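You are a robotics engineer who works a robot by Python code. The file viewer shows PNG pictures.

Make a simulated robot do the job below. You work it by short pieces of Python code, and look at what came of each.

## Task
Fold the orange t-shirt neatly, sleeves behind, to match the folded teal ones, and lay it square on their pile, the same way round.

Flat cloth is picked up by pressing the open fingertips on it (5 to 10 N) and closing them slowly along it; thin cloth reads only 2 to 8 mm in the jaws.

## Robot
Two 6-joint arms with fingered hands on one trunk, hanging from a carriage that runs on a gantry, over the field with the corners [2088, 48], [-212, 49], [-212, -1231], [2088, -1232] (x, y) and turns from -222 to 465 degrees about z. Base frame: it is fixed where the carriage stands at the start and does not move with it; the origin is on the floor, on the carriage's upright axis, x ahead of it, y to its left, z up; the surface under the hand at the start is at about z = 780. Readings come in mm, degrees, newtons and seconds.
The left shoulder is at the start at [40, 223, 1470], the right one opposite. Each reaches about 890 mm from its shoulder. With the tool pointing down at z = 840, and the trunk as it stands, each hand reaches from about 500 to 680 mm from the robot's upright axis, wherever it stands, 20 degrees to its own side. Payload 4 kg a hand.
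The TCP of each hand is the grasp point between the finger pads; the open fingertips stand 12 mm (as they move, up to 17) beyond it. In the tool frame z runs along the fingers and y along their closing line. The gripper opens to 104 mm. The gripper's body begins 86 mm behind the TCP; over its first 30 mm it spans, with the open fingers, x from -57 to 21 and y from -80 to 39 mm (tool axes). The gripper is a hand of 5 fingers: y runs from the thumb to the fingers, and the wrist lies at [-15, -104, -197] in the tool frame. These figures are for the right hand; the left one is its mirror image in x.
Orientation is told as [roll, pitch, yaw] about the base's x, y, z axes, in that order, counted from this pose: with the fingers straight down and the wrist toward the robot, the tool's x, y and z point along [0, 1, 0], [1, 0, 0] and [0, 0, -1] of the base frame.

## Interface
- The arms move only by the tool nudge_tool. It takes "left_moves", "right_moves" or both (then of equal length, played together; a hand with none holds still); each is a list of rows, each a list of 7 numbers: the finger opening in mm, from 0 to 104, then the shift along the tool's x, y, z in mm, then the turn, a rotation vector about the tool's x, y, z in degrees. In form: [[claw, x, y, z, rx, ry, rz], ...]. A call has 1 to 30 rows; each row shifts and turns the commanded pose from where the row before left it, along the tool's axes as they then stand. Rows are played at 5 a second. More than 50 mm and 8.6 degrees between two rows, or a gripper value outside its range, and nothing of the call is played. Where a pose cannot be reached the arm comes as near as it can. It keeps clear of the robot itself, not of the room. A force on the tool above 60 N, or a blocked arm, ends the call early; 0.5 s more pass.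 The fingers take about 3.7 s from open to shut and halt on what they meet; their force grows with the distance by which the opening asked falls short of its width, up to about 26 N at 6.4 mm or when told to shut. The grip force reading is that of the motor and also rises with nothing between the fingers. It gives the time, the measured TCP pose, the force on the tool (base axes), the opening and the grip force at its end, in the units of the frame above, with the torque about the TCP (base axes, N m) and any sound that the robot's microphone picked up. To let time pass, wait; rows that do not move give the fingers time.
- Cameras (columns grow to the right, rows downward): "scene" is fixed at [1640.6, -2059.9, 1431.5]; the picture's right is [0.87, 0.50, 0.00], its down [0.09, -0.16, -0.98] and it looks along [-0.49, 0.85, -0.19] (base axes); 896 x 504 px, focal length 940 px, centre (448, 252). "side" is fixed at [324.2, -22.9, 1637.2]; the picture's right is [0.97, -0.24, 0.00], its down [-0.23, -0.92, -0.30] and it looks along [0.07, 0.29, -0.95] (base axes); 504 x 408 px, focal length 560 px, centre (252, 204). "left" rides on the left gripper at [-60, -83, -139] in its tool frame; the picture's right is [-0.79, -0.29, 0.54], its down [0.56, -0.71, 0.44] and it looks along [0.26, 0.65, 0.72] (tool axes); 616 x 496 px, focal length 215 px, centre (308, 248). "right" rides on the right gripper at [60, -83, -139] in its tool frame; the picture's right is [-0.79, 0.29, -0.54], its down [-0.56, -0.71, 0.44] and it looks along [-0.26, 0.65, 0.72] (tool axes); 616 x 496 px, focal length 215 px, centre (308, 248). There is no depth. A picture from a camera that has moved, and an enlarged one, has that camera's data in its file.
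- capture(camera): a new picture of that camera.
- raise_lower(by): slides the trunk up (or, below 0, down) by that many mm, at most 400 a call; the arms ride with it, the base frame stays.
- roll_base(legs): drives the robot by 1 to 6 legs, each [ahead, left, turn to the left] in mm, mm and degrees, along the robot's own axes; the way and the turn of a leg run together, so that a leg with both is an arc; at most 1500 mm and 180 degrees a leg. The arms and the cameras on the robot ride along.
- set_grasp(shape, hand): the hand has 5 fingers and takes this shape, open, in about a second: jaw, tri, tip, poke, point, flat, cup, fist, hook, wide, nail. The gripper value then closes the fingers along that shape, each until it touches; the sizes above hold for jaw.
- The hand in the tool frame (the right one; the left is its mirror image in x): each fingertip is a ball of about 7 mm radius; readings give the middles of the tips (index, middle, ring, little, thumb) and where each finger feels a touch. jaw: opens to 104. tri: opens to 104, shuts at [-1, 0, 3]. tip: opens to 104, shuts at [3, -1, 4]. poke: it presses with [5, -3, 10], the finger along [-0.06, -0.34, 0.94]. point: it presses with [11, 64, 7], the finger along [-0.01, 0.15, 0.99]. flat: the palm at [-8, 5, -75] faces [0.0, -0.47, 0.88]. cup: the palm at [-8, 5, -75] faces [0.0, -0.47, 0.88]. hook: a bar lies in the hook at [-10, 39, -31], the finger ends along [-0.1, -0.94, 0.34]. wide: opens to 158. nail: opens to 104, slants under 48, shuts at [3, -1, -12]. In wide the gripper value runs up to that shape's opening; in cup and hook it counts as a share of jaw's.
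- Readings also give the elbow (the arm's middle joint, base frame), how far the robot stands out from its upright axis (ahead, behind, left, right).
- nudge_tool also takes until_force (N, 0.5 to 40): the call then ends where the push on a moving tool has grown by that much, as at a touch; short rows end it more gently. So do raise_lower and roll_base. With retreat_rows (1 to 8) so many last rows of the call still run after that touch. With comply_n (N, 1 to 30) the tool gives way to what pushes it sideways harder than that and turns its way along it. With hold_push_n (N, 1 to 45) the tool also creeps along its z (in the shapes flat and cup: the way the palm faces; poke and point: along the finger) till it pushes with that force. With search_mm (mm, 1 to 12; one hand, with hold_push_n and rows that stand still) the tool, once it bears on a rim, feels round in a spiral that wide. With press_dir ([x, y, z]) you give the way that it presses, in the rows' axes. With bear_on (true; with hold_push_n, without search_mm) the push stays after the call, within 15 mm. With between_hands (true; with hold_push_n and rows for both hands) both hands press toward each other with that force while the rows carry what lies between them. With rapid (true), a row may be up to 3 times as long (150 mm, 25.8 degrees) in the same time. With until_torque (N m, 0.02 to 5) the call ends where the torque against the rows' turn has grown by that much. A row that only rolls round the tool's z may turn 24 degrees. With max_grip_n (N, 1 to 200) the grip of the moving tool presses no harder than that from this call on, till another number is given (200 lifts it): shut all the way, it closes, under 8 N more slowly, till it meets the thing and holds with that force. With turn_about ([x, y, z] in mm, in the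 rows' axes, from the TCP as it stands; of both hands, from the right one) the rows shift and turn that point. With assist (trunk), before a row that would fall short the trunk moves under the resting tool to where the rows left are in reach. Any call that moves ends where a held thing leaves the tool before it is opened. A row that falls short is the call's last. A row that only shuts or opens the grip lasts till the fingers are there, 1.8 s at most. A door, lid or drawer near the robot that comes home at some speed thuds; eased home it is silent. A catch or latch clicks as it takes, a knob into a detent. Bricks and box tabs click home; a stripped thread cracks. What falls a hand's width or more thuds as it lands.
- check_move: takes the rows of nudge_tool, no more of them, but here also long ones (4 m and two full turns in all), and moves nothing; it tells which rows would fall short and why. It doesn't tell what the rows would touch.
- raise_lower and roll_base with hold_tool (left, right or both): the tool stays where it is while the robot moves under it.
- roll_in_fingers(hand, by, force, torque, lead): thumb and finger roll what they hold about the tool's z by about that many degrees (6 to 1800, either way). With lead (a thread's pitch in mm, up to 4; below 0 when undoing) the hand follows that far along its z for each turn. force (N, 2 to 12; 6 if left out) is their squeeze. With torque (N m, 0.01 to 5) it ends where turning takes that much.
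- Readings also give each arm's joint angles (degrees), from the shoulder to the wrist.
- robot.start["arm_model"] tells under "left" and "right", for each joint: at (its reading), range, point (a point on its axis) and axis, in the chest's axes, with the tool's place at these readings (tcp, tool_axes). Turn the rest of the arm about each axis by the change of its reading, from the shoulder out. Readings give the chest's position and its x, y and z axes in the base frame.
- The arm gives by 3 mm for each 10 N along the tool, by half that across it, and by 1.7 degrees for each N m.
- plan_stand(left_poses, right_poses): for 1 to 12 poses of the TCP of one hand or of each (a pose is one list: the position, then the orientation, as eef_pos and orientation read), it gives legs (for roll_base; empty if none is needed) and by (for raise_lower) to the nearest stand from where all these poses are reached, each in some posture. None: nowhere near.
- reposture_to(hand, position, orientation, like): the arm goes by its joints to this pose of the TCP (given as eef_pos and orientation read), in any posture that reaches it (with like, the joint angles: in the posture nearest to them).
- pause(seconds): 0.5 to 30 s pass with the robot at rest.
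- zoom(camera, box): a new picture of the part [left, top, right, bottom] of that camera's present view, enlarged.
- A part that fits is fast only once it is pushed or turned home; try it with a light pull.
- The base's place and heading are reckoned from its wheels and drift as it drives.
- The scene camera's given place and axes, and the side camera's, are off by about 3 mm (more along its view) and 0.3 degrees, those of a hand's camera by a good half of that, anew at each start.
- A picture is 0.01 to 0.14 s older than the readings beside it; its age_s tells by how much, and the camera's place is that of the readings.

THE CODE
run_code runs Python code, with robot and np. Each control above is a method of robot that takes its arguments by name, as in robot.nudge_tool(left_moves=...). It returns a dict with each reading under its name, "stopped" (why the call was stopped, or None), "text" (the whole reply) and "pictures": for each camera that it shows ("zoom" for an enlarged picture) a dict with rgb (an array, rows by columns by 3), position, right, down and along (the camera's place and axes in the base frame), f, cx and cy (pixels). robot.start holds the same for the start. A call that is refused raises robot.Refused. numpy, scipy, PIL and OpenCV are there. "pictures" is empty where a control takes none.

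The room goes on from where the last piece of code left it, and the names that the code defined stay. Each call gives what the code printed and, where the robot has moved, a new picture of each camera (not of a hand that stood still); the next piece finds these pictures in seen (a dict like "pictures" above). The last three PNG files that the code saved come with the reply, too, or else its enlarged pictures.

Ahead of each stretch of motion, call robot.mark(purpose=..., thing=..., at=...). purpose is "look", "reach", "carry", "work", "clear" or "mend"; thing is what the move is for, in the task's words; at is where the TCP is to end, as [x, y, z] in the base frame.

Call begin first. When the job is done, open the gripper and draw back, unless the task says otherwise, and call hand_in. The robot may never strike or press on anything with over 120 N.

Request:
begin()

```text
The code runs in /workdir/runs/start0.
clock: 0.0
left_eef_pos: [326.1, 310.2, 1020.5]
left_orientation: [0.0, -0.1, 0.1]
left_wrist_force: [0.0, 0.0, 0.0]
left_ft_torque: [0.0, 0.0, 0.0]
left_finger_gap: 103.8
left_gripper_force: 0.1
left_shape: jaw
left_fingertips: [[-11.1, 58.0, 3.3], [10.9, 59.1, 3.8], [31.5, 60.0, 0.0], [55.5, 55.9, -18.0], [0.1, -58.2, 2.0]]
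left_joint angles: [-28.4, 15.5, 0.0, 133.7, 6.9, -67.6, 11.6]
left_elbow: [-91.0, 315.0, 1164.0]
right_eef_pos: [623.6, -23.9, 972.9]
right_orientation: [-0.1, 0.0, -0.5]
right_wrist_force: [0.0, 0.0, 0.0]
right_ft_torque: [0.0, 0.0, 0.0]
right_finger_gap: 103.8
right_gripper_force: 0.1
right_shape: jaw
right_fingertips: [[11.4, 58.2, 1.9], [-9.9, 58.5, 4.7], [-31.6, 59.1, -0.2], [-55.4, 54.8, -17.5], [-0.2, -58.7, 1.7]]
right_joint angles: [26.8, -14.3, 0.0, 66.0, 162.6, 56.8, -172.5]
right_elbow: [217.0, -138.0, 1186.0]
trunk travel left (down, up): [-723.0, 77.0]
robot x, y, heading: [1.7, -0.2, -0.1]
stands out: [700.0, 160.0, 380.0, 290.0]
chest position: [-0.0, -0.0, 1469.9]
chest axes: [[1.0, 0.0, 0.0], [0.0, 1.0, 0.0], [0.0, 0.0, 1.0]]
at 0 s; pictures: scene, right, left, side
```

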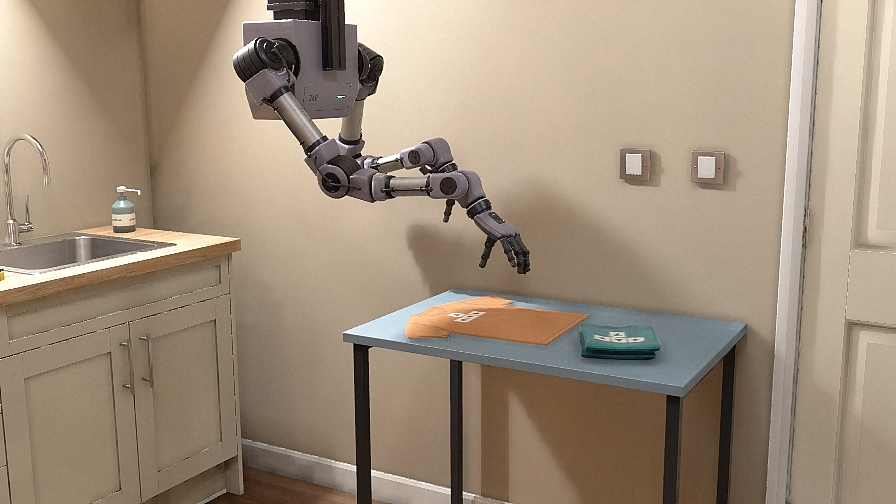

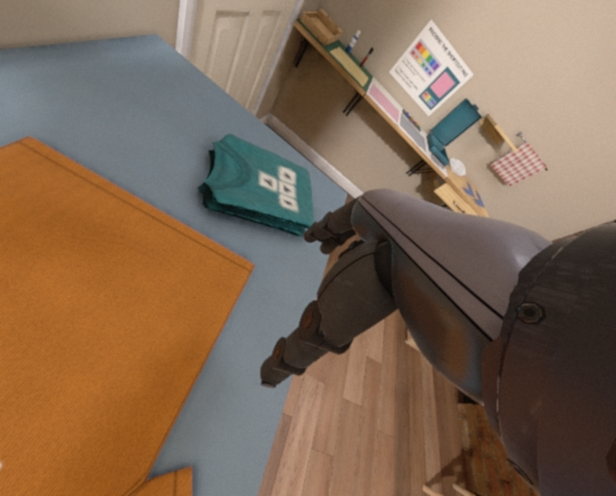

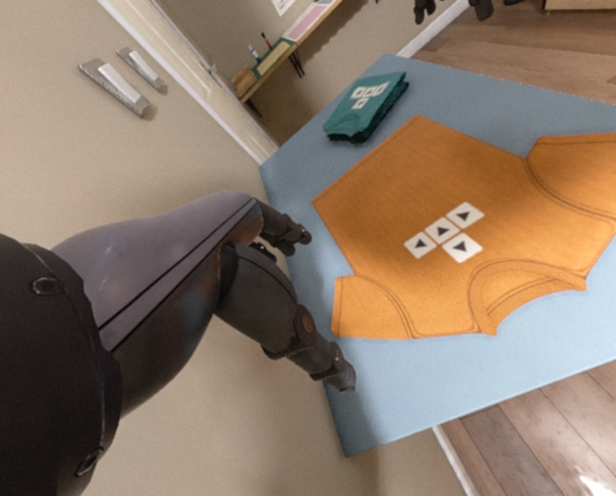

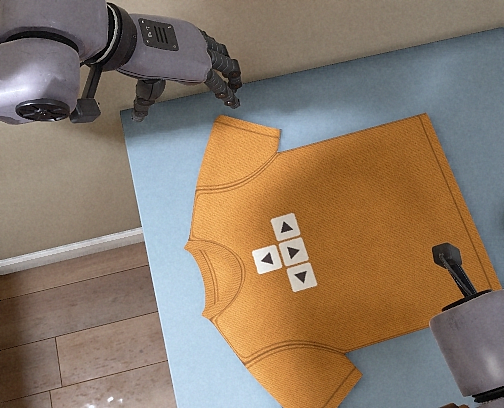

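```python
from PIL import Image
import numpy as np, cv2
print(robot.start.keys())
for k,p in robot.start['pictures'].items():
    print(k,{a:(b if a!='rgb' else b.shape) for a,b in p.items()})
print(robot.start['arm_model'])
z=robot.zoom(camera='scene',box=[560,300,680,375])
Image.fromarray(z['pictures']['zoom']['rgb']).save('z1.png')
zs1=z['pictures']['zoom']
z=robot.zoom(camera='right',box=[185,120,335,250])
Image.fromarray(z['pictures']['zoom']['rgb']).save('z2.png')
zr1=z['pictures']['zoom']
z=robot.zoom(camera='left',box=[305,55,425,155])
Image.fromarray(z['pictures']['zoom']['rgb']).save('z3.png')
zl1=z['pictures']['zoom']
print({a:(b if a!='rgb' else b.shape) for a,b in zl1.items()})
```

```text
dict_keys(['stopped', 'text', 'clock', 'left_eef_pos', 'left_orientation', 'left_wrist_force', 'left_ft_torque', 'left_finger_gap', 'left_gripper_force', 'left_shape', 'left_fingertips', 'left_joint angles', 'left_elbow', 'right_eef_pos', 'right_orientation', 'right_wrist_force', 'right_ft_torque', 'right_finger_gap', 'right_gripper_force', 'right_shape', 'right_fingertips', 'right_joint angles', 'right_elbow', 'trunk travel left (down, up)', 'robot x, y, heading', 'stands out', 'chest position', 'chest axes', 'pictures', 'arm_model'])
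scene {'position': array([ 1640.6, -2059.9,  1431.5]), 'right': array([0.8669, 0.4985, 0.    ]), 'down': array([ 0.0928, -0.1614, -0.9825]), 'along': array([-0.4898,  0.8517, -0.1862]), 'f': 940.5, 'cx': 448.0, 'cy': 252.0, 'age_s': 0.119, 'rgb': (504, 896, 3)}
right {'position': array([ 540.4,   37.2, 1111.5]), 'right': array([ 0.2822, -0.7907,  0.5433]), 'down': array([-0.7128, -0.5518, -0.433 ]), 'along': array([ 0.6422, -0.2651, -0.7193]), 'f': 215.0, 'cx': 308.0, 'cy': 248.0, 'age_s': 0.021, 'rgb': (496, 616, 3)}
left {'position': array([ 241.9,  249.5, 1158.9]), 'right': array([-0.2887, -0.7894, -0.5417]), 'down': array([-0.7068,  0.5574, -0.4355]), 'along': array([ 0.6458,  0.2571, -0.7189]), 'f': 215.0, 'cx': 308.0, 'cy': 248.0, 'age_s': 0.046, 'rgb': (496, 616, 3)}
side {'position': array([ 324.2,  -22.9, 1637.2]), 'right': array([ 0.97 , -0.243,  0.   ]), 'down': array([-0.2315, -0.9241, -0.304 ]), 'along': array([ 0.0739,  0.2949, -0.9527]), 'f': 560.5, 'cx': 252.0, 'cy': 204.0, 'age_s': 0.122, 'rgb': (408, 504, 3)}
{'left': {'at': [-28.4, 15.51, 0.0, 133.72, 6.85, -67.62, 11.65], 'range': [[-66.0, 170.0], [-23.0, 147.0], [0.0, 0.0], [2.0, 144.0], [-164.0, 164.0], [-115.0, 115.0], [-172.0, 172.0]], 'point': [[40.0, 152.3, 0.0], [40.0, 223.0, 0.0], [-7.3, 250.6, -87.5], [-91.1, 315.0, -306.1], [11.4, 302.6, -310.6], [221.4, 325.1, -252.2], [254.6, 325.1, -296.1]], 'axis': [[0.0, -1.0, 0.0], [0.8796, 0.0, -0.4757], [0.0, 0.0, 0.0], [-0.1272, -0.9636, -0.2352], [-0.9525, 0.1848, -0.242], [-0.1593, -0.9798, -0.1212], [-0.6026, -0.0008, 0.798]], 'slides': [False, False, False, False, False, False, False], 'tcp': [326.1, 310.2, -449.3], 'tool_axes': [[-0.0018, 1.0, -0.0004], [1.0, 0.0018, 0.001], [0.001, -0.0004, -1.0]]}, 'right': {'at': [26.79, -14.34, 0.0, 66.05,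 162.62, 56.76, -172.49], 'range': [[-66.0, 170.0], [-23.0, 147.0], [0.0, 0.0], [2.0, 144.0], [-164.0, 164.0], [-115.0, 115.0], [-172.0, 172.0]], 'point': [[40.0, -152.4, 0.0], [40.0, -223.0, 0.0], [85.1, -197.4, -89.3], [217.3, -137.7, -284.0], [316.5, -120.9, -307.4], [519.1, -37.7, -299.7], [552.2, -38.1, -343.6]], 'axis': [[0.0, -1.0, 0.0], [-0.8927, 0.0, -0.4507], [0.0, 0.0, 0.0], [0.1116, -0.9688, -0.2212], [0.9931, 0.1006, 0.0607], [-0.0956, 0.9922, -0.0797], [0.6014, -0.0062, -0.7989]], 'slides': [False, False, False, False, False, False, False], 'tcp': [623.6, -23.9, -497.0], 'tool_axes': [[0.0089, 1.0, -0.0011], [1.0, -0.0089, -0.0004], [-0.0004, -0.0011, -1.0]]}}
{'position': array([ 241.9,  249.5, 1158.9]), 'right': array([-0.2887, -0.7894, -0.5417]), 'down': array([-0.7068,  0.5574, -0.4355]), 'along': array([ 0.6458,  0.2571, -0.7189]), 'f': 1066.4, 'cx': 25.3, 'cy': 957.3, 'age_s': 0.046, 'rgb': (496, 616, 3)}
at 0 s; pictures: z1.png, z2.png, z3.png
```

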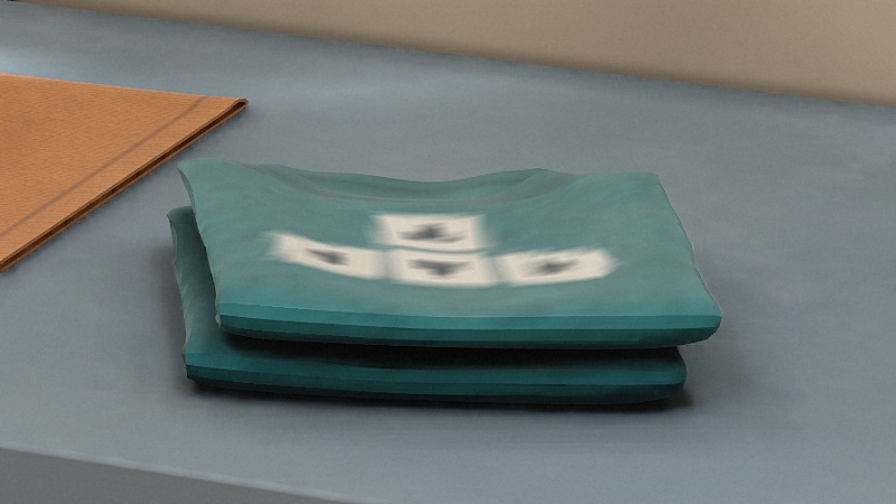

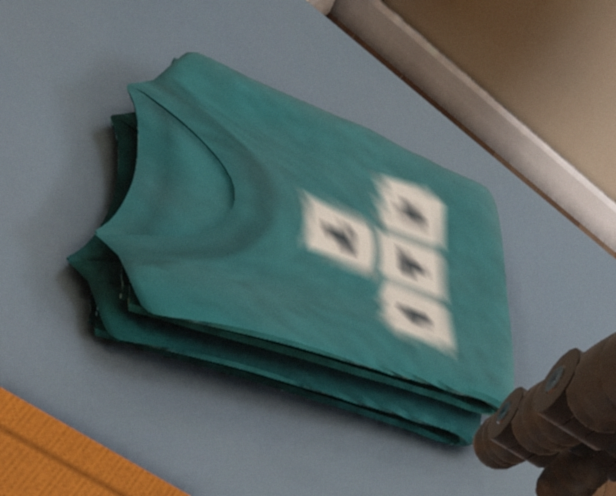

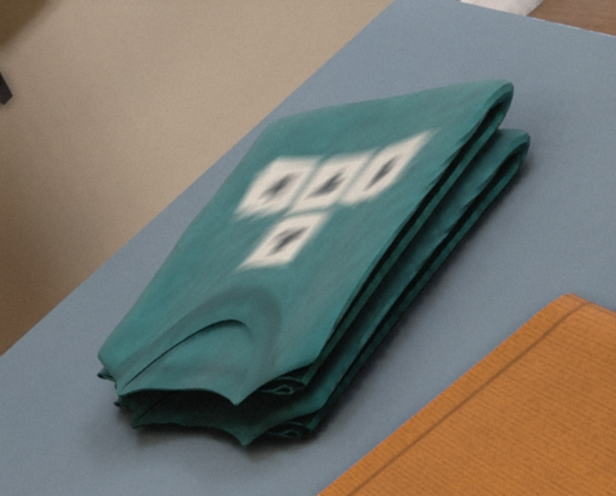

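```python
P0=robot.start['pictures']
def ray(p,u,v):
    d=p['along']+p['right']*(u-p['cx'])/p['f']+p['down']*(v-p['cy'])/p['f']
    return d/np.linalg.norm(d)
def hit(p,u,v,z=780):
    d=ray(p,u,v); t=(z-p['position'][2])/d[2]
    return p['position']+t*d
def proj(p,X):
    X=np.asarray(X,float)-p['position']
    a=X@p['along']
    return np.stack([p['cx']+p['f']*(X@p['right'])/a,p['cy']+p['f']*(X@p['down'])/a],-1)
def tri(obs):
    A=np.zeros((3,3));b=np.zeros(3)
    for p,u,v in obs:
        d=ray(p,u,v);M=np.eye(3)-np.outer(d,d);A+=M;b+=M@p['position']
    X=np.linalg.solve(A,b)
    return X,[np.round(proj(p,X)-[u,v],1) for p,u,v in obs]
def ortho(p,x0=100,x1=1250,y0=-250,y1=550,z=780,s=1.0,grid=50):
    xs=np.arange(x0,x1,1/s);ys=np.arange(y1,y0,-1/s)
    X,Y=np.meshgrid(xs,ys)
    W=np.stack([X,Y,np.full_like(X,z)],-1)
    uv=proj(p,W).astype(np.float32)
    a=(W-p['position'])@p['along']
    uv[a<=0]=-100
    im=cv2.remap(np.ascontiguousarray(p['rgb']),uv[...,0]-0.5,uv[...,1]-0.5,cv2.INTER_CUBIC)
    if grid:
        ov=im.copy()
        for gx in range(int(np.ceil(x0/grid))*grid,int(x1),grid):
            c=int((gx-x0)*s);cv2.line(ov,(c,0),(c,im.shape[0]),(255,255,255),1)
        for gy in range(int(np.ceil(y0/grid))*grid,int(y1),grid):
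            r=int((y1-gy)*s);cv2.line(ov,(0,r),(im.shape[1],r),(255,255,255),1)
        im=cv2.addWeighted(im,0.75,ov,0.25,0)
        for gx in range(int(np.ceil(x0/grid))*grid,int(x1),grid):
            c=int((gx-x0)*s);cv2.putText(im,str(gx),(c+2,12),0,0.4,(255,255,0),1)
        for gy in range(int(np.ceil(y0/grid))*grid,int(y1),grid):
            r=int((y1-gy)*s);cv2.putText(im,str(gy),(2,r-2),0,0.4,(255,255,0),1)
    return im
def save(im,n): Image.fromarray(im).save(n)
save(ortho(P0['side']),'o1.png');save(ortho(P0['left']),'o2.png');save(ortho(P0['right']),'o3.png')
print('table corners scene',[hit(P0['scene'],*q).round() for q in [(343,333),(684,388),(746,323),(451,290)]])
```

```text
table corners scene [array([ 249., -178.,  780.]), array([1127., -168.,  780.]), array([1120.,  436.,  780.]), array([247., 382., 780.])]
at 0 s; pictures: o1.png, o2.png, o3.png
```

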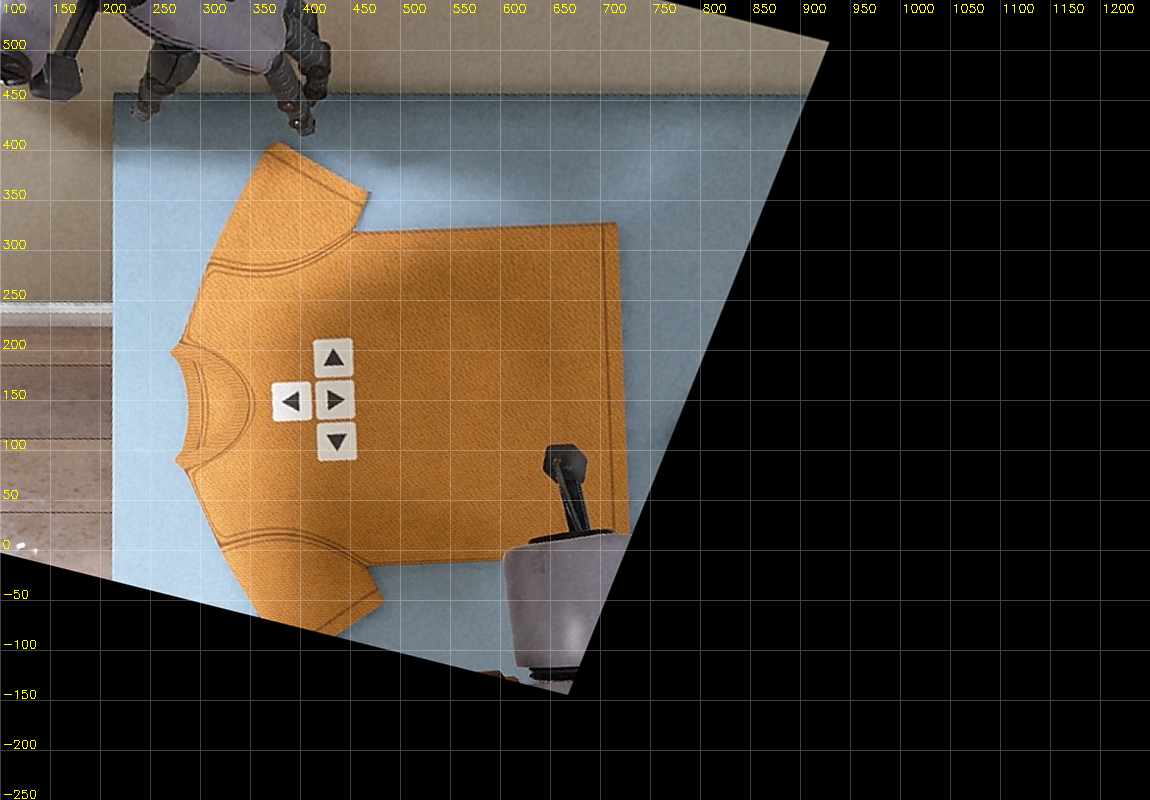

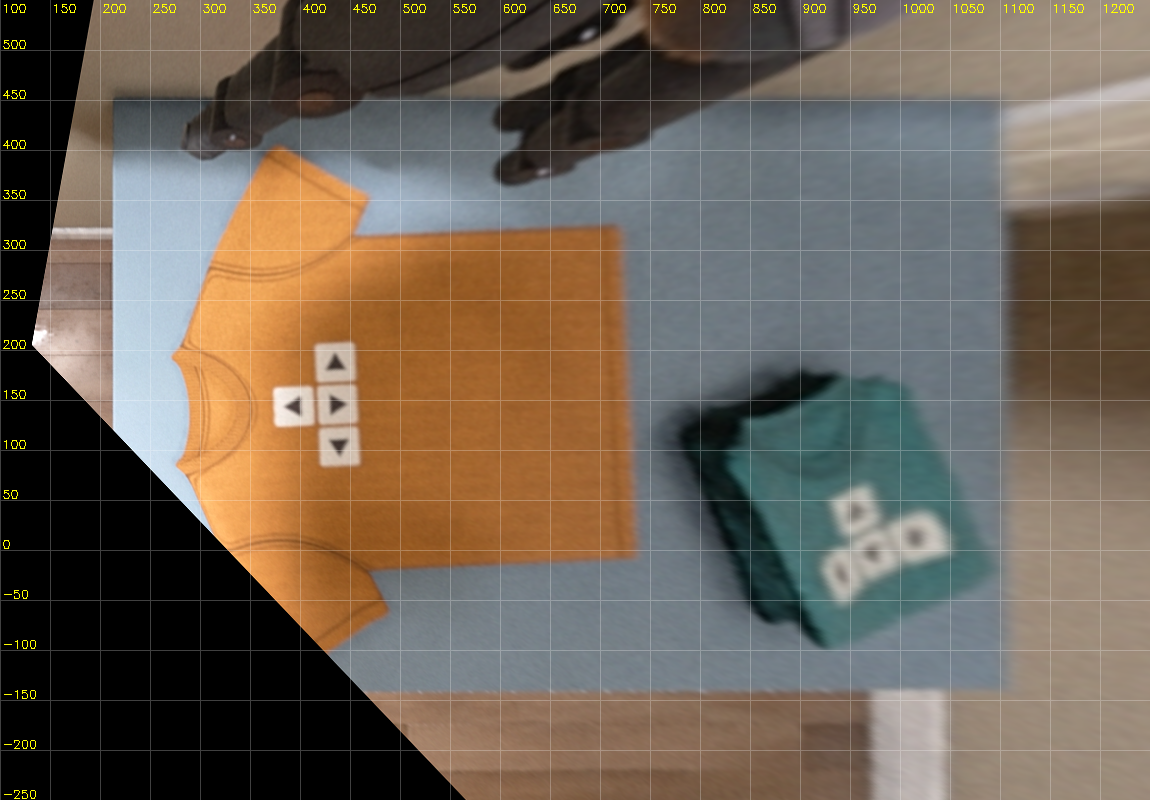

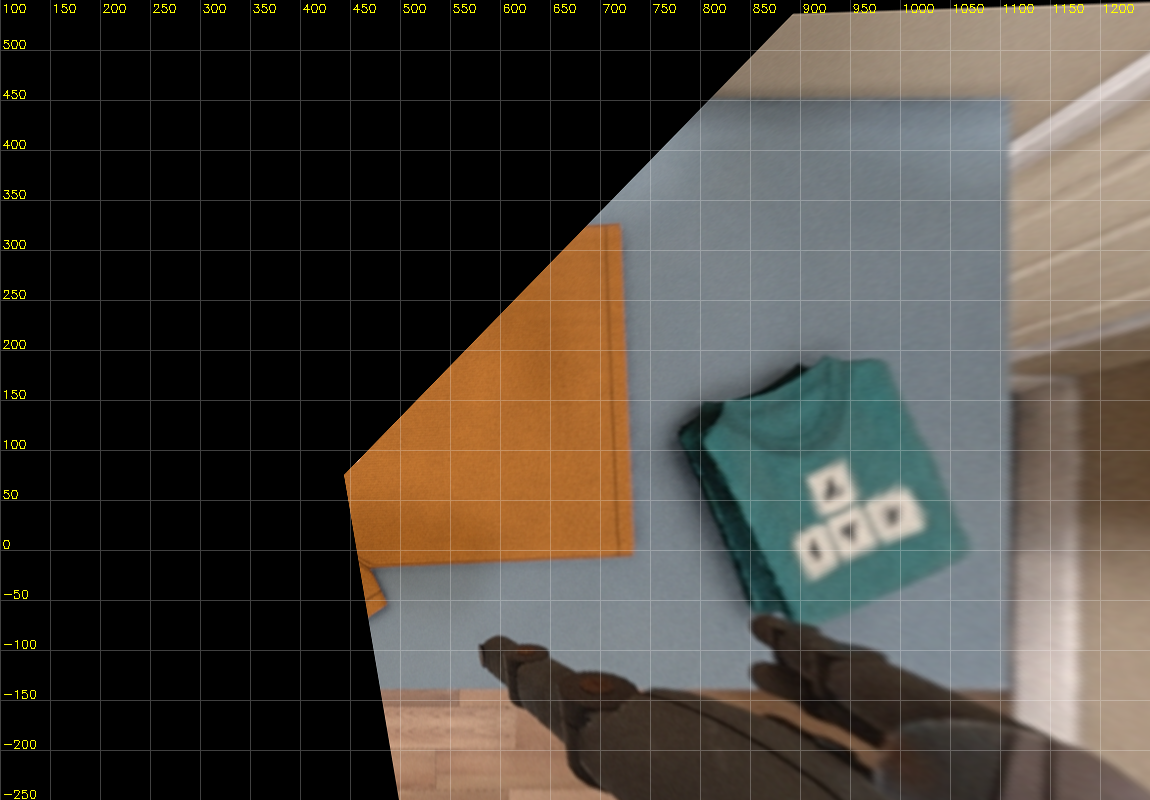

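```python
S,L,R,D=P0['scene'],P0['left'],P0['right'],P0['side']
print('switch1',tri([(S,634,164),(L,113,87)]))
print('switch2',tri([(S,708,166),(L,141,68)]))
# teal features: scene zoom, right zoom, left zoom
F={'up key':[(zs1,430,233),(zr1,338,233),(zl1,287,240)],
   'down key':[(zs1,443,267),(zr1,411,268),(zl1,328,186)],
   'left key':[(zs1,330,257),(zr1,418,317),(zl1,385,170)],
   'right key':[(zs1,555,267),(zr1,411,211),(zl1,276,187)],
   'collar tip near':[(zr1,97,236),(zl1,238,404)],
   'collar tip far':[(zr1,130,85),(zl1,118,394),(zs1,540,169)],
   'shoulder near':[(zr1,140,315),(zl1,318,362),(zs1,179,163)],
   'shoulder far':[(zr1,188,53),(zl1,98,357),(zs1,657,174)],
   'fold near':[(zr1,505,405),(zl1,512,85),(zs1,217,318)],
   'fold far':[(zr1,492,192),(zl1,275,120),(zs1,720,318)],
   'low fold near':[(zr1,472,440),(zl1,528,137),(zs1,186,365)],
   'low collar near':[(zr1,68,260),(zl1,245,445)],
  }
for k,o in F.items():
    X,e=tri(o);print(k,X.round(1),e)
z=robot.zoom(camera='side',box=[170,100,350,280]);zd1=z['pictures']['zoom'];save(zd1['rgb'],'z1.png')
z=robot.zoom(camera='scene',box=[395,280,600,360]);zs2=z['pictures']['zoom'];save(zs2['rgb'],'z2.png')
z=robot.zoom(camera='left',box=[460,220,616,346]);zl2=z['pictures']['zoom'];save(zl2['rgb'],'z3.png')
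```

```text
switch1 (array([ 786.6914112 ,  459.62628794, 1190.86193195]), [array([-0.1, -1.9]), array([3.8, 2.7])])
switch2 (array([ 992.45226102,  456.58445711, 1191.53874684]), [array([-0. , -0.5]), array([0.7, 0.6])])
up key [896.7  58.1 810. ] [array([-0.8, -2.9]), array([4.3, 3.9]), array([-3.8,  4.3])]
down key [915.3  18.4 808.5] [array([-2.5,  0.8]), array([ 2.3, -1.8]), array([-0.3,  2.7])]
left key [8.800e+02 5.000e-01 8.122e+02] [array([-1.6, -0.9]), array([3.2, 0.8]), array([-2.3,  3.8])]
right key [951.8  34.9 810.9] [array([ 0.3, -2.8]), array([2.7, 1.5]), array([-1. ,  3.6])]
collar tip near [800.2 138.9 807.9] [array([0.2, 0.9]), array([-0.6, -0.2])]
collar tip far [896.5 180.9 805.2] [array([2.8, 3.1]), array([-0.9,  2.2]), array([ 0.6, -3.3])]
shoulder near [779.5 101.7 809. ] [array([ 8.5, -0.4]), array([-5.5,  5.8]), array([-7.2,  0.2])]
shoulder far [942.4 175.7 809.4] [array([3.5, 1.3]), array([-2.1,  2.2]), array([-2.4, -0. ])]
fold near [867.1 -68.  807.6] [array([4.5, 5.7]), array([-3.4,  7.8]), array([ 4.9, -7. ])]
fold far [ 1.0221e+03 -3.0000e-01  8.1110e+02] [array([2.7, 1.3]), array([-1.8,  3.5]), array([-0.8, -1.5])]
low fold near [853.1 -64.  786.2] [array([4., 2.]), array([-2.6,  6.1]), array([ 0.8, -3.3])]
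low collar near [796.2 146.1 787.4] [array([0.2, 1.2]), array([-0.8, -0.3])]
at 0 s; pictures: z1.png, z2.png, z3.png
```

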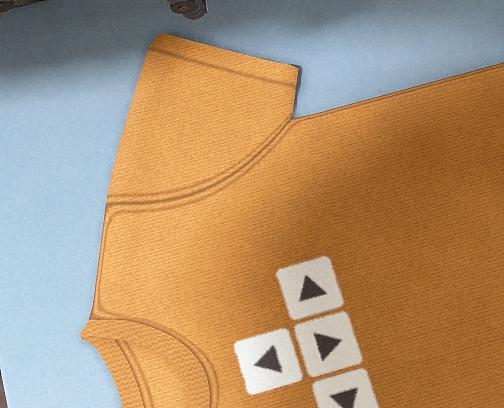

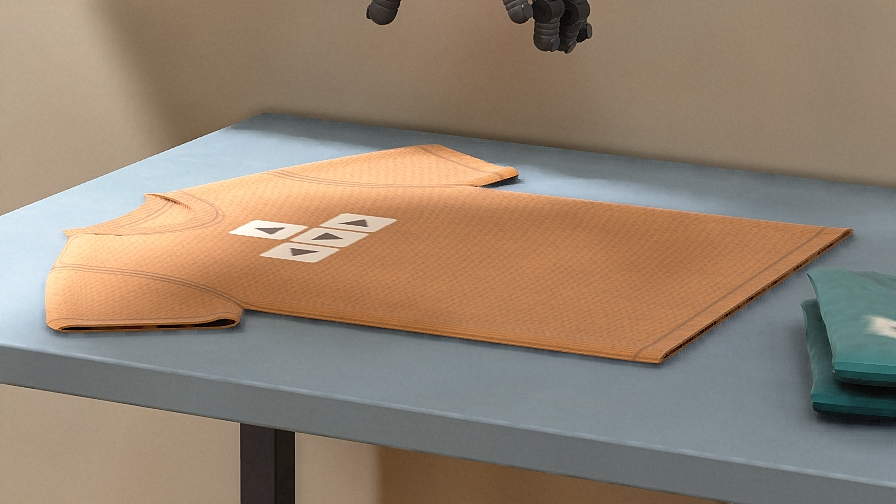

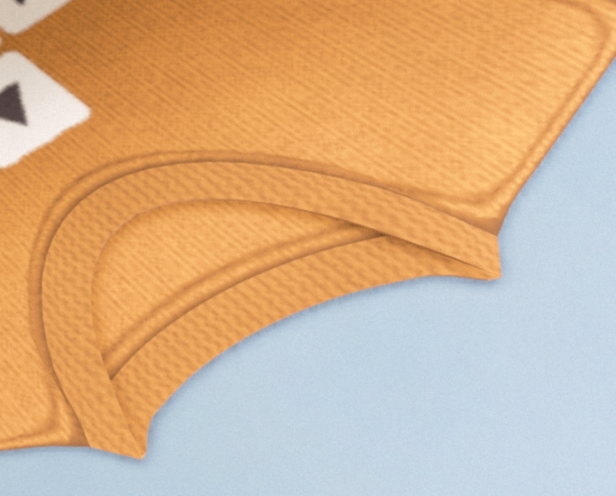

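```python
from scipy.spatial.transform import Rotation as Rot
from scipy.optimize import least_squares
AM=robot.start['arm_model']
R0=np.array([[0,1,0],[1,0,0],[0,0,-1.]]).T
def Rrpy(o): return Rot.from_euler('xyz',o,degrees=True).as_matrix()@R0
def rpy(Rm): return Rot.from_matrix(Rm@R0.T).as_euler('xyz',degrees=True)
def Rz(a): return Rot.from_euler('z',a,degrees=True).as_matrix()
def ori(yaw,pitch=0,roll=0):
    # pitch>0: fingers point forward (away from wrist side)
    return Rz(yaw)@Rot.from_euler('y',-pitch,degrees=True).as_matrix()@Rot.from_euler('x',roll,degrees=True).as_matrix()@R0
IDX=[0,1,3,4,5,6]
def rod(a,t):
    K=np.array([[0,-a[2],a[1]],[a[2],0,-a[0]],[-a[1],a[0],0]])
    return np.eye(3)+np.sin(t)*K+(1-np.cos(t))*K@K
MD={}
for h in AM:
    m=AM[h];ax=np.array(m['axis'])
    MD[h]=dict(at=np.array(m['at'])[IDX],pt=np.array(m['point'])[IDX],ax=ax[IDX]/np.linalg.norm(ax[IDX],axis=1)[:,None],
       tcp=np.array(m['tcp']),R=Rot.from_matrix(np.array(m['tool_axes']).T).as_matrix(),rng=np.array(m['range'])[IDX])
def fk(h,q):
    m=MD[h];Rm=np.eye(3);t=np.zeros(3);pts=[]
    for i in range(6):
        pts.append(Rm@m['pt'][i]+t)
        Ri=rod(m['ax'][i],np.radians(q[i]-m['at'][i]))
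        t=Rm@(m['pt'][i]-Ri@m['pt'][i])+t;Rm=Rm@Ri
    return Rm@m['tcp']+t,Rm@m['R'],np.array(pts)
def ik(h,p,Rm,stand,q0=None):
    # stand=(x,y,heading,chest z)
    Rb=Rz(stand[2]);pc=Rb.T@(np.array(p,float)-[stand[0],stand[1],stand[3]]);Rc=Rb.T@Rm
    m=MD[h]
    if q0 is None:q0=np.array([0,10,90,0,-60,0.])
    q0=np.clip(q0,m['rng'][:,0]+.01,m['rng'][:,1]-.01)
    def f(q):
        a,b,_=fk(h,q)
        return np.r_[a-pc,200*Rot.from_matrix(b@Rc.T).as_rotvec()]
    r=least_squares(f,q0,bounds=(m['rng'][:,0],m['rng'][:,1]),xtol=1e-5,ftol=1e-6,max_nfev=60)
    pts=fk(h,r.x)[2]@Rb.T+[stand[0],stand[1],stand[3]]
    marg=min((r.x-m['rng'][:,0]).min(),(m['rng'][:,1]-r.x).min())
    return r.x,np.linalg.norm(r.fun),marg,pts
np.set_printoptions(suppress=True,precision=1,linewidth=160)
st=(0,0,0,1470)
print(ik('left',[326.1,310.2,1020.5],ori(0),st)[:3]);print(ik('right',[623.6,-23.9,972.9],ori(0),st)[:3])
import time
for cz in (1470,1400,1330,1260):
  for z in (785,950,1130):
    for pitch in (0,-30,30):
        ok=[]
        for x in range(150,850,50):
            q,e,mg,_=ik('right',[x,-210,z],ori(0,pitch),(0,0,0,cz))
            if e<1 and mg>3: ok.append(x)
        print(cz,z,pitch,(ok[0],ok[-1]) if ok else None,end=' | ')
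    print()
```

```text
(array([-28.4,  15.5, 133.7,   6.9, -67.7,  11.5]), np.float64(2.1685894742969403e-08), np.float64(10.310264994929781))
(array([ 30.4, -23. ,  52.6, -25.3, -50.4,  15.3]), np.float64(22.72284478730185), np.float64(1.1393552767913206e-11))
1470 785 0 (150, 550) | 1470 785 -30 (150, 500) | 1470 785 30 (150, 550) | 
1470 950 0 (250, 700) | 1470 950 -30 (200, 600) | 1470 950 30 (200, 650) | 
1470 1130 0 (450, 750) | 1470 1130 -30 (600, 650) | 1470 1130 30 (500, 800) | 
1400 785 0 (150, 650) | 1400 785 -30 (150, 550) | 1400 785 30 (150, 400) | 
1400 950 0 (400, 750) | 1400 950 -30 (300, 650) | 1400 950 30 (250, 750) | 
1400 1130 0 (500, 750) | 1400 1130 -30 (650, 650) | 1400 1130 30 (550, 800) | 
1330 785 0 (150, 700) | 1330 785 -30 (150, 600) | 1330 785 30 (250, 600) | 
1330 950 0 (450, 750) | 1330 950 -30 (550, 650) | 1330 950 30 (450, 800) | 
1330 1130 0 (550, 800) | 1330 1130 -30 (650, 650) | 1330 1130 30 (550, 800) | 
1260 785 0 (350, 700) | 1260 785 -30 (250, 600) | 1260 785 30 (250, 750) | 
1260 950 0 (450, 750) | 1260 950 -30 (600, 650) | 1260 950 30 (550, 800) | 
1260 1130 0 (650, 800) | 1260 1130 -30 None | 1260 1130 30 (600, 800) |
at 0 s; pictures: none, as the robot has not moved
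```

```python
def rng_x(h,y,z,Rm,cz,xs=range(100,850,25)):
    ok=[];q=None
    for x in xs:
        q1,e,mg,_=ik(h,[x,y,z],Rm,(0,0,0,cz),q)
        if e>=1 and q is not None: q1,e,mg,_=ik(h,[x,y,z],Rm,(0,0,0,cz))
        if e<1 and mg>2: ok.append(x);q=q1
    return (ok[0],ok[-1],len(ok)==(ok[-1]-ok[0])//25+1) if ok else None
for cz in (1470,1400):
  for yaw in (0,20,40):
    for z in (785,920,1060):
        print(cz,yaw,z,[ (p,rng_x('right',-70,z,ori(yaw,p),cz)) for p in (-30,0,30)])
```

```text
1470 0 785 [(-30, (400, 475, True)), (0, (450, 550, True)), (30, (425, 525, True))]
1470 0 920 [(-30, (525, 575, True)), (0, (625, 675, True)), (30, (150, 700, False))]
1470 0 1060 [(-30, (600, 625, True)), (0, (700, 750, True)), (30, (725, 800, True))]
1470 20 785 [(-30, (400, 450, True)), (0, (400, 550, True)), (30, (100, 550, True))]
1470 20 920 [(-30, (525, 575, True)), (0, (550, 675, True)), (30, (125, 700, False))]
1470 20 1060 [(-30, (600, 625, True)), (0, (650, 725, True)), (30, (625, 800, True))]
1470 40 785 [(-30, (425, 450, True)), (0, (200, 550, True)), (30, (100, 525, True))]
1470 40 920 [(-30, (550, 575, True)), (0, (475, 650, True)), (30, (100, 675, True))]
1470 40 1060 [(-30, (600, 625, True)), (0, (575, 725, True)), (30, (400, 775, True))]
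1400 0 785 [(-30, (475, 525, True)), (0, (550, 625, True)), (30, (325, 650, True))]
1400 0 920 [(-30, (575, 600, True)), (0, (675, 700, True)), (30, (650, 750, True))]
1400 0 1060 [(-30, (625, 650, True)), (0, (725, 750, True)), (30, (775, 825, True))]
1400 20 785 [(-30, (475, 525, True)), (0, (500, 625, True)), (30, (100, 650, True))]
1400 20 920 [(-30, (575, 600, True)), (0, (600, 700, True)), (30, (575, 750, True))]
1400 20 1060 [(-30, (625, 650, True)), (0, (675, 750, True)), (30, (675, 825, True))]
1400 40 785 [(-30, (500, 525, True)), (0, (400, 600, True)), (30, (100, 600, True))]
1400 40 920 [(-30, (575, 600, True)), (0, (525, 700, True)), (30, (150, 725, True))]
1400 40 1060 [(-30, (625, 650, True)), (0, (600, 750, True)), (30, (500, 800, True))]
at 0 s; pictures: none, as the robot has not moved
```

```python
print('counter corner',hit(S,241,238,900),hit(S,0,290,900),hit(S,124,232,900))
TH=2.4
O=np.array([273,141.]);U=np.array([np.cos(np.radians(TH)),np.sin(np.radians(TH))]);V=np.array([-U[1],U[0]])
def sh(u,v,z): return np.r_[O+u*U+v*V,z]
gL,gR=sh(55,91,797),sh(428,91,797);print(gL,gR)
def evalpath(h,poses,stand,q0=None,pr=False):
    q=q0;worst=999;wp=999;jump=0
    for p,Rm in poses:
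        q1,e,mg,pts=ik(h,p,Rm,stand,q)
        if q is not None: jump=max(jump,np.abs(q1-q).max())
        q=q1
        if pr: print(np.round(p),q.round(),round(e,1),round(mg),'elbow',pts[2].round())
        worst=min(worst,mg if e<1 else -e);wp=min(wp,-q[4])
    return round(worst,1),round(wp),round(jump)
def flip_path(xh):
    P=[((xh,245,797),0),((xh,260,900),0),((xh,290,1030),0),((xh,320,1160),5),((xh,300,1130),8),((xh,200,1035),14),((xh,100,940),20),((xh,20,860),26),((xh,-45,803),30)]
    return [(np.array(p,float),ori(90,pt)) for p,pt in P]
for yr in (-300,-340,-380,-420):
    print(yr,[(cz,evalpath('right',flip_path(690),(503,yr,90,cz))) for cz in (1430,1390,1350,1310)])
evalpath('right',flip_path(690),(503,-380,90,1370),pr=True)
```

```text
counter corner [-472.  246.  900.] [-474.6 -630.   900. ] [-900.8  137.4  900. ]
[324.1 234.2 797. ] [696.8 249.8 797. ]
-300 [(1430, (np.float64(-10.3), 1, 80)), (1390, (np.float64(-2.9), 2, 71)), (1350, (np.float64(-10.9), 7, 39)), (1310, (np.float64(-17.5), 12, 32))]
-340 [(1430, (np.float64(-2.7), 1, 89)), (1390, (np.float64(1.4), 4, 44)), (1350, (np.float64(-4.5), 9, 29)), (1310, (np.float64(-11.3), 15, 29))]
-380 [(1430, (np.float64(6.3), 1, 63)), (1390, (np.float64(3.9), 4, 32)), (1350, (np.float64(1.3), 10, 26)), (1310, (np.float64(-3.7), 16, 27))]
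-420 [(1430, (np.float64(-21.1), -6, 35)), (1390, (np.float64(6.2), 4, 34)), (1350, (np.float64(4.1), 10, 27)), (1310, (np.float64(1.8), 17, 28))]
[690. 245. 797.] [ 26.  -9.  52. -13. -42.   8.] 0.0 14 elbow [ 675. -162. 1079.]
[690. 260. 900.] [ 27. -10.  70. -11. -61.   4.] 0.0 13 elbow [ 666. -157. 1083.]
[ 690.  290. 1030.] [ 38. -11.  77. -11. -78.   2.] 0.0 12 elbow [ 661. -108. 1122.]
[ 690.  320. 1160.] [ 50. -11.  79. -11. -87.   2.] 0.0 12 elbow [ 660.  -62. 1176.]
[ 690.  300. 1130.] [ 42. -12.  86. -12. -83.   1.] 0.0 11 elbow [ 653.  -91. 1141.]
[ 690.  200. 1035.] [ 16. -17. 108. -15. -72.  -5.] 0.0 6 elbow [ 624. -220. 1063.]
[690. 100. 940.] [ -9. -20. 116. -11. -49. -12.] 0.0 3 elbow [ 606. -362. 1047.]
[690.  20. 860.] [-26. -18. 112.  -1. -23. -18.] 0.0 5 elbow [ 618. -456. 1063.]
[690. -45. 803.] [-35. -14. 108.  24.  -7. -38.] 0.0 9 elbow [ 640. -504. 1078.]
at 0 s; pictures: none, as the robot has not moved
```

```python
def flip_path(xh):
    P=[((xh,245,797),0),((xh,260,900),0),((xh,290,1030),0),((xh,320,1160),5),((xh,300,1130),8),((xh,200,1035),12),((xh,100,940),15),((xh,20,860),18),((xh,-45,803),20)]
    return [(np.array(p,float),ori(90,pt)) for p,pt in P]
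print(evalpath('right',flip_path(690),(503,-410,90,1370),pr=True))
def show(r,keys=('eef_pos','orientation','wrist_force','finger_gap','gripper_force','joint angles')):
    print('t',r['clock'],'stopped',r['stopped'],'base',r['robot x, y, heading'],'chest',r['chest position'])
    for h in ('left','right'): print(' ',h,*[f"{k}={np.round(r[h+'_'+k],1)}" for k in keys])
def leg_to(r,x,y,hd):
    x0,y0,h0=r['robot x, y, heading'];th=hd-h0
    d=Rz(-h0)[:2,:2]@np.array([x-x0,y-y0])
    k=1 if abs(th)<1e-3 else np.radians(th/2)/np.sin(np.radians(th/2))
    v=k*Rz(-th/2)[:2,:2]@d
    return [float(v[0]),float(v[1]),float(th)]
stand1=sh(241.5,91-652,0)[:2];print(stand1,leg_to(robot.start,*stand1,92.4))
q,e,mg,_=ik('right',[590,-187,1010],ori(0),(0,0,0,1470));print(q,e,mg)
robot.mark(purpose='reach',thing='orange t-shirt',at=gR.tolist())
r=robot.reposture_to(hand='right',position=[590,-187,1010],orientation=[0,0,0],like=[q[0],q[1],0,*q[2:]])
show(r)
if r['stopped'] is None:
    r=robot.roll_base(legs=[leg_to(r,*stand1,92.4)]);show(r);print(r['text'])
```

```text
[690. 245. 797.] [ 34.  -8.  39. -13. -37.  10.] 0.0 15 elbow [ 679. -153. 1105.]
[690. 260. 900.] [ 33.  -9.  60. -11. -57.   5.] 0.0 14 elbow [ 671. -158. 1103.]
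[ 690.  290. 1030.] [ 43. -10.  67. -10. -74.   4.] 0.0 13 elbow [ 668. -116. 1143.]
[ 690.  320. 1160.] [ 55. -10.  69. -10. -82.   4.] 0.0 13 elbow [ 667.  -76. 1198.]
[ 690.  300. 1130.] [ 47. -11.  78. -11. -79.   2.] 0.0 12 elbow [ 661. -104. 1159.]
[ 690.  200. 1035.] [ 22. -15. 100. -14. -72.  -3.] 0.0 8 elbow [ 636. -220. 1072.]
[690. 100. 940.] [ -2. -18. 110. -13. -56.  -8.] 0.0 5 elbow [ 618. -349. 1042.]
[690.  20. 860.] [-18. -18. 110.  -9. -36. -10.] 0.0 5 elbow [ 620. -442. 1049.]
[690. -45. 803.] [-28. -16. 105.  -4. -20. -12.] 0.0 7 elbow [ 630. -497. 1063.]
(np.float64(4.7), 20, 25)
[ 537.8 -409.4] [85.24960079058869, -748.7856908912426, 92.5]
[ 18.9 -12.   84.8 -12.4 -66.8   1.2] 1.438540417246945e-08 11.034779215449184
Traceback (most recent call last):
  File "code7", line 18, in <module>
    r=robot.reposture_to(hand='right',position=[590,-187,1010],orientation=[0,0,0],like=[q[0],q[1],0,*q[2:]])
Refused: it found no way there; nothing moved
at 0 s; pictures: scene, side
```

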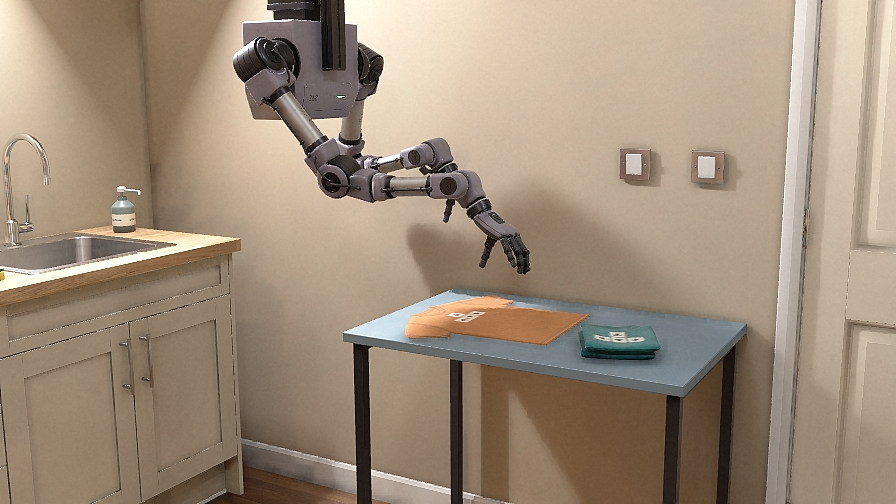

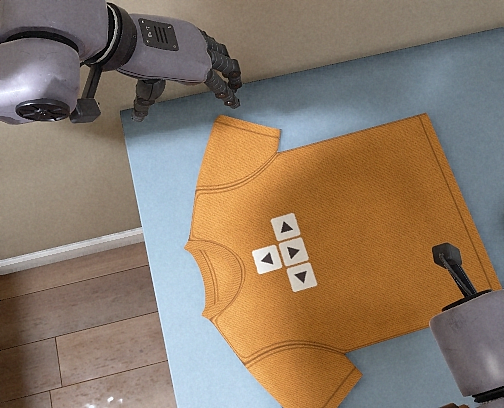

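```python
qs=MD['right']['at'].copy()
def swing(q0,q1,h='right'):
    Ps=np.array([fk(h,q0+(q1-q0)*t)[0] for t in np.linspace(0,1,41)])
    a,b=Ps[0],Ps[-1];t=np.clip((Ps-a)@(b-a)/((b-a)@(b-a)),0,1)
    return round(np.linalg.norm(Ps-(a+t[:,None]*(b-a)),axis=1).max()),round(min(a[2],b[2])-Ps[:,2].min())
for p,pt in [((590,-187,1010),0),((650,-187,1010),0),((700,-187,1010),0),((650,-187,960),0),((650,-187,1010),20),((700,-187,1010),20),((700,-187,1010),30),((650,-187,960),20)]:
    q,e,mg,_=ik('right',p,ori(0,pt),(0,0,0,1470));print(p,pt,q,round(e),swing(qs,q))
def pose(r,h): return np.array(r[h+'_eef_pos'],float),Rrpy(r[h+'_orientation'])
def row(g,p0,Ra,p1,Rb): return [float(g),*map(float,Ra.T@(p1-p0)),*map(float,Rot.from_matrix(Ra.T@Rb).as_rotvec(degrees=True))]
p0,Ra=pose(robot.start,'right')
print(robot.check_move(right_moves=[row(104,p0,Ra,np.array([650,-187,1000.]),ori(0))])['text'])
```

```text
(590, -187, 1010) 0 [ 18.9 -12.   84.8 -12.4 -66.8   1.2] 0 (188, 0)
(650, -187, 1010) 0 [ 29.5  -9.9  68.6 -11.2 -61.4   4.1] 0 (175, 0)
(700, -187, 1010) 0 [ 40.1  -8.5  50.3 -10.5 -53.9   6.7] 0 (153, 0)
(650, -187, 960) 0 [ 29.5  -9.   59.1 -11.4 -52.1   5.9] 0 (159, 0)
(650, -187, 1010) 20 [ 17.8 -10.9  77.2 -13.6 -38.3   3.9] 0 (126, 0)
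(700, -187, 1010) 20 [ 27.2  -9.3  62.6 -14.8 -33.4   7.8] 0 (106, 0)
(700, -187, 1010) 30 [ 23.1  -9.1  62.2 -20.6 -19.   13.2] 0 (73, 4)
(650, -187, 960) 20 [ 18.3  -9.6  66.7 -15.9 -28.5   8. ] 0 (115, 0)
right hand would fall short: row 1 (row 1: joint 4, 6 at its end (1 is at the shoulder); short by 148.0 mm and 1.0 degrees; another posture of the arm reaches the last pose; with assist the robot looks for a place from which the rows are in reach)
right fingertips at the last pose, as now bent (base frame): [[708.0, -176.0, 997.0], [709.0, -197.0, 996.0], [709.0, -218.0, 1000.0], [705.0, -242.0, 1018.0], [591.0, -187.0, 998.0]]
at 0 s; pictures: scene, side
```

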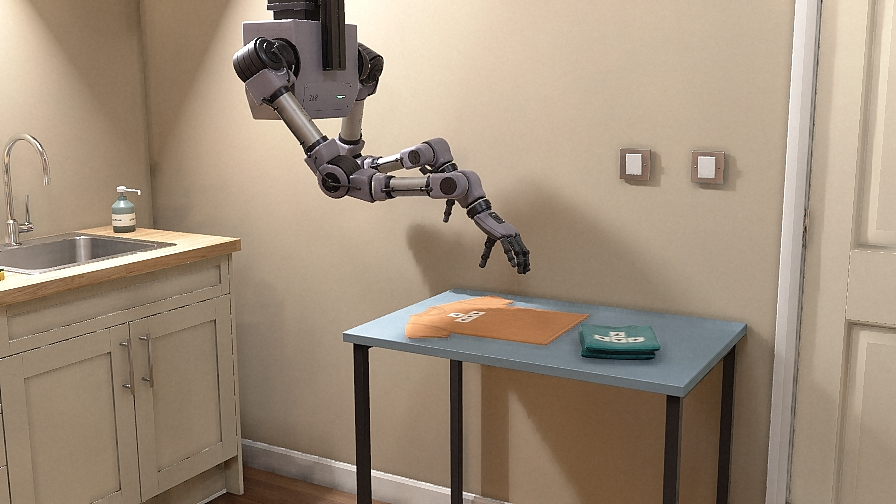

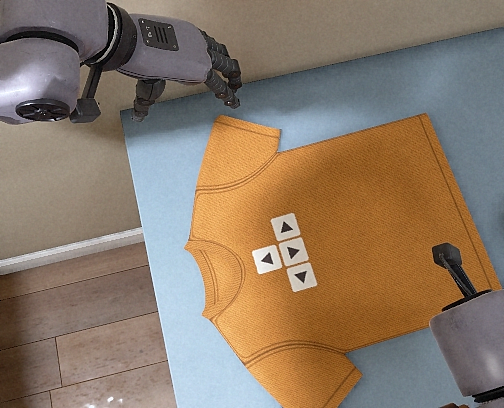

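```python
q,e,mg,_=ik('right',[650,-187,985],ori(0,12),(0,0,0,1470));print(q,e,mg,swing(qs,q))
robot.mark(purpose='reach',thing='orange t-shirt',at=gR.tolist())
r=robot.reposture_to(hand='right',position=[650,-187,985],orientation=rpy(ori(0,12)).tolist(),like=[float(q[0]),float(q[1]),0,*map(float,q[2:])])
show(r)
if r['stopped'] is None:
    r=robot.roll_base(legs=[leg_to(r,*stand1,92.4)]);show(r);print(r['text'])
```

```text
[ 21.9 -10.1  70.7 -13.  -43.9   4.8] 4.771094959822973e-13 12.912150498908751 (142, 0)
t 4.3 stopped None base [1.7, -0.2, -0.1] chest [-0.0, -0.1, 1470.0]
  left eef_pos=[ 326.2  310.1 1020.5] orientation=[ 0.  -0.1  0.1] wrist_force=[-0.1  0.1 -0.3] finger_gap=103.8 gripper_force=0.2 joint angles=[-28.4  15.5   0.  133.7   6.9 -67.6  11.6]
  right eef_pos=[ 650.4 -187.   985.2] orientation=[  0.3 -12.2   0. ] wrist_force=[-0.3 -0.3 -0.2] finger_gap=103.8 gripper_force=0.0 joint angles=[ 21.8 -10.    0.   70.8 -12.6 -43.8   4.7]
t 8.8 stopped None base [535.8, -403.1, 93.2] chest [536.7, -405.5, 1470.0]
  left eef_pos=[ 209.8  -96.2 1020.4] orientation=[ 0.  -0.1 93.1] wrist_force=[-0.1  0.2  0. ] finger_gap=103.8 gripper_force=0.1 joint angles=[-28.4  15.5   0.  133.7   6.8 -67.6  11.6]
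  right eef_pos=[689.  253.5 985. ] orientation=[  0. -12.  93.] wrist_force=[ 0.2 -0.2 -0.2] finger_gap=103.8 gripper_force=0.0 joint angles=[ 21.9 -10.1   0.   70.7 -13.  -43.9   4.8]
clock: 8.8
left_eef_pos: [209.8, -96.2, 1020.4]
left_orientation: [0.0, -0.1, 93.1]
left_wrist_force: [-0.1, 0.2, 0.0]
left_ft_torque: [-0.03, 0.0, -0.01]
left_finger_gap: 103.8
left_gripper_force: 0.1
left_shape: jaw
left_fingertips: [[-11.1, 58.0, 3.3], [10.9, 59.1, 3.8], [31.5, 60.0, 0.0], [55.5, 55.9, -18.0], [0.1, -58.2, 2.0]]
left_joint angles: [-28.4, 15.5, 0.0, 133.7, 6.8, -67.6, 11.6]
left_elbow: [227.0, -513.0, 1164.0]
right_eef_pos: [689.0, 253.5, 985.0]
right_orientation: [0.0, -12.0, 93.0]
right_wrist_force: [0.2, -0.2, -0.2]
right_ft_torque: [0.05, 0.03, 0.01]
right_finger_gap: 103.8
right_gripper_force: 0.0
right_shape: jaw
right_fingertips: [[11.4, 58.2, 1.9], [-9.9, 58.5, 4.7], [-31.6, 59.1, -0.2], [-55.4, 54.8, -17.5], [-0.2, -58.7, 1.7]]
right_joint angles: [21.9, -10.1, 0.0, 70.7, -13.0, -43.9, 4.8]
right_elbow: [689.0, -203.0, 1167.0]
trunk travel left (down, up): [-723.0, 77.0]
robot x, y, heading: [535.8, -403.1, 93.2]
stands out: [720.0, 160.0, 380.0, 290.0]
chest position: [536.7, -405.5, 1470.0]
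chest axes: [[-0.0527, 0.9986, 0.0], [-0.9986, -0.0527, 0.0], [-0.0001, 0.0, 1.0]]
cut short: leg 1
at 9 s; pictures: scene, right, left, side
```

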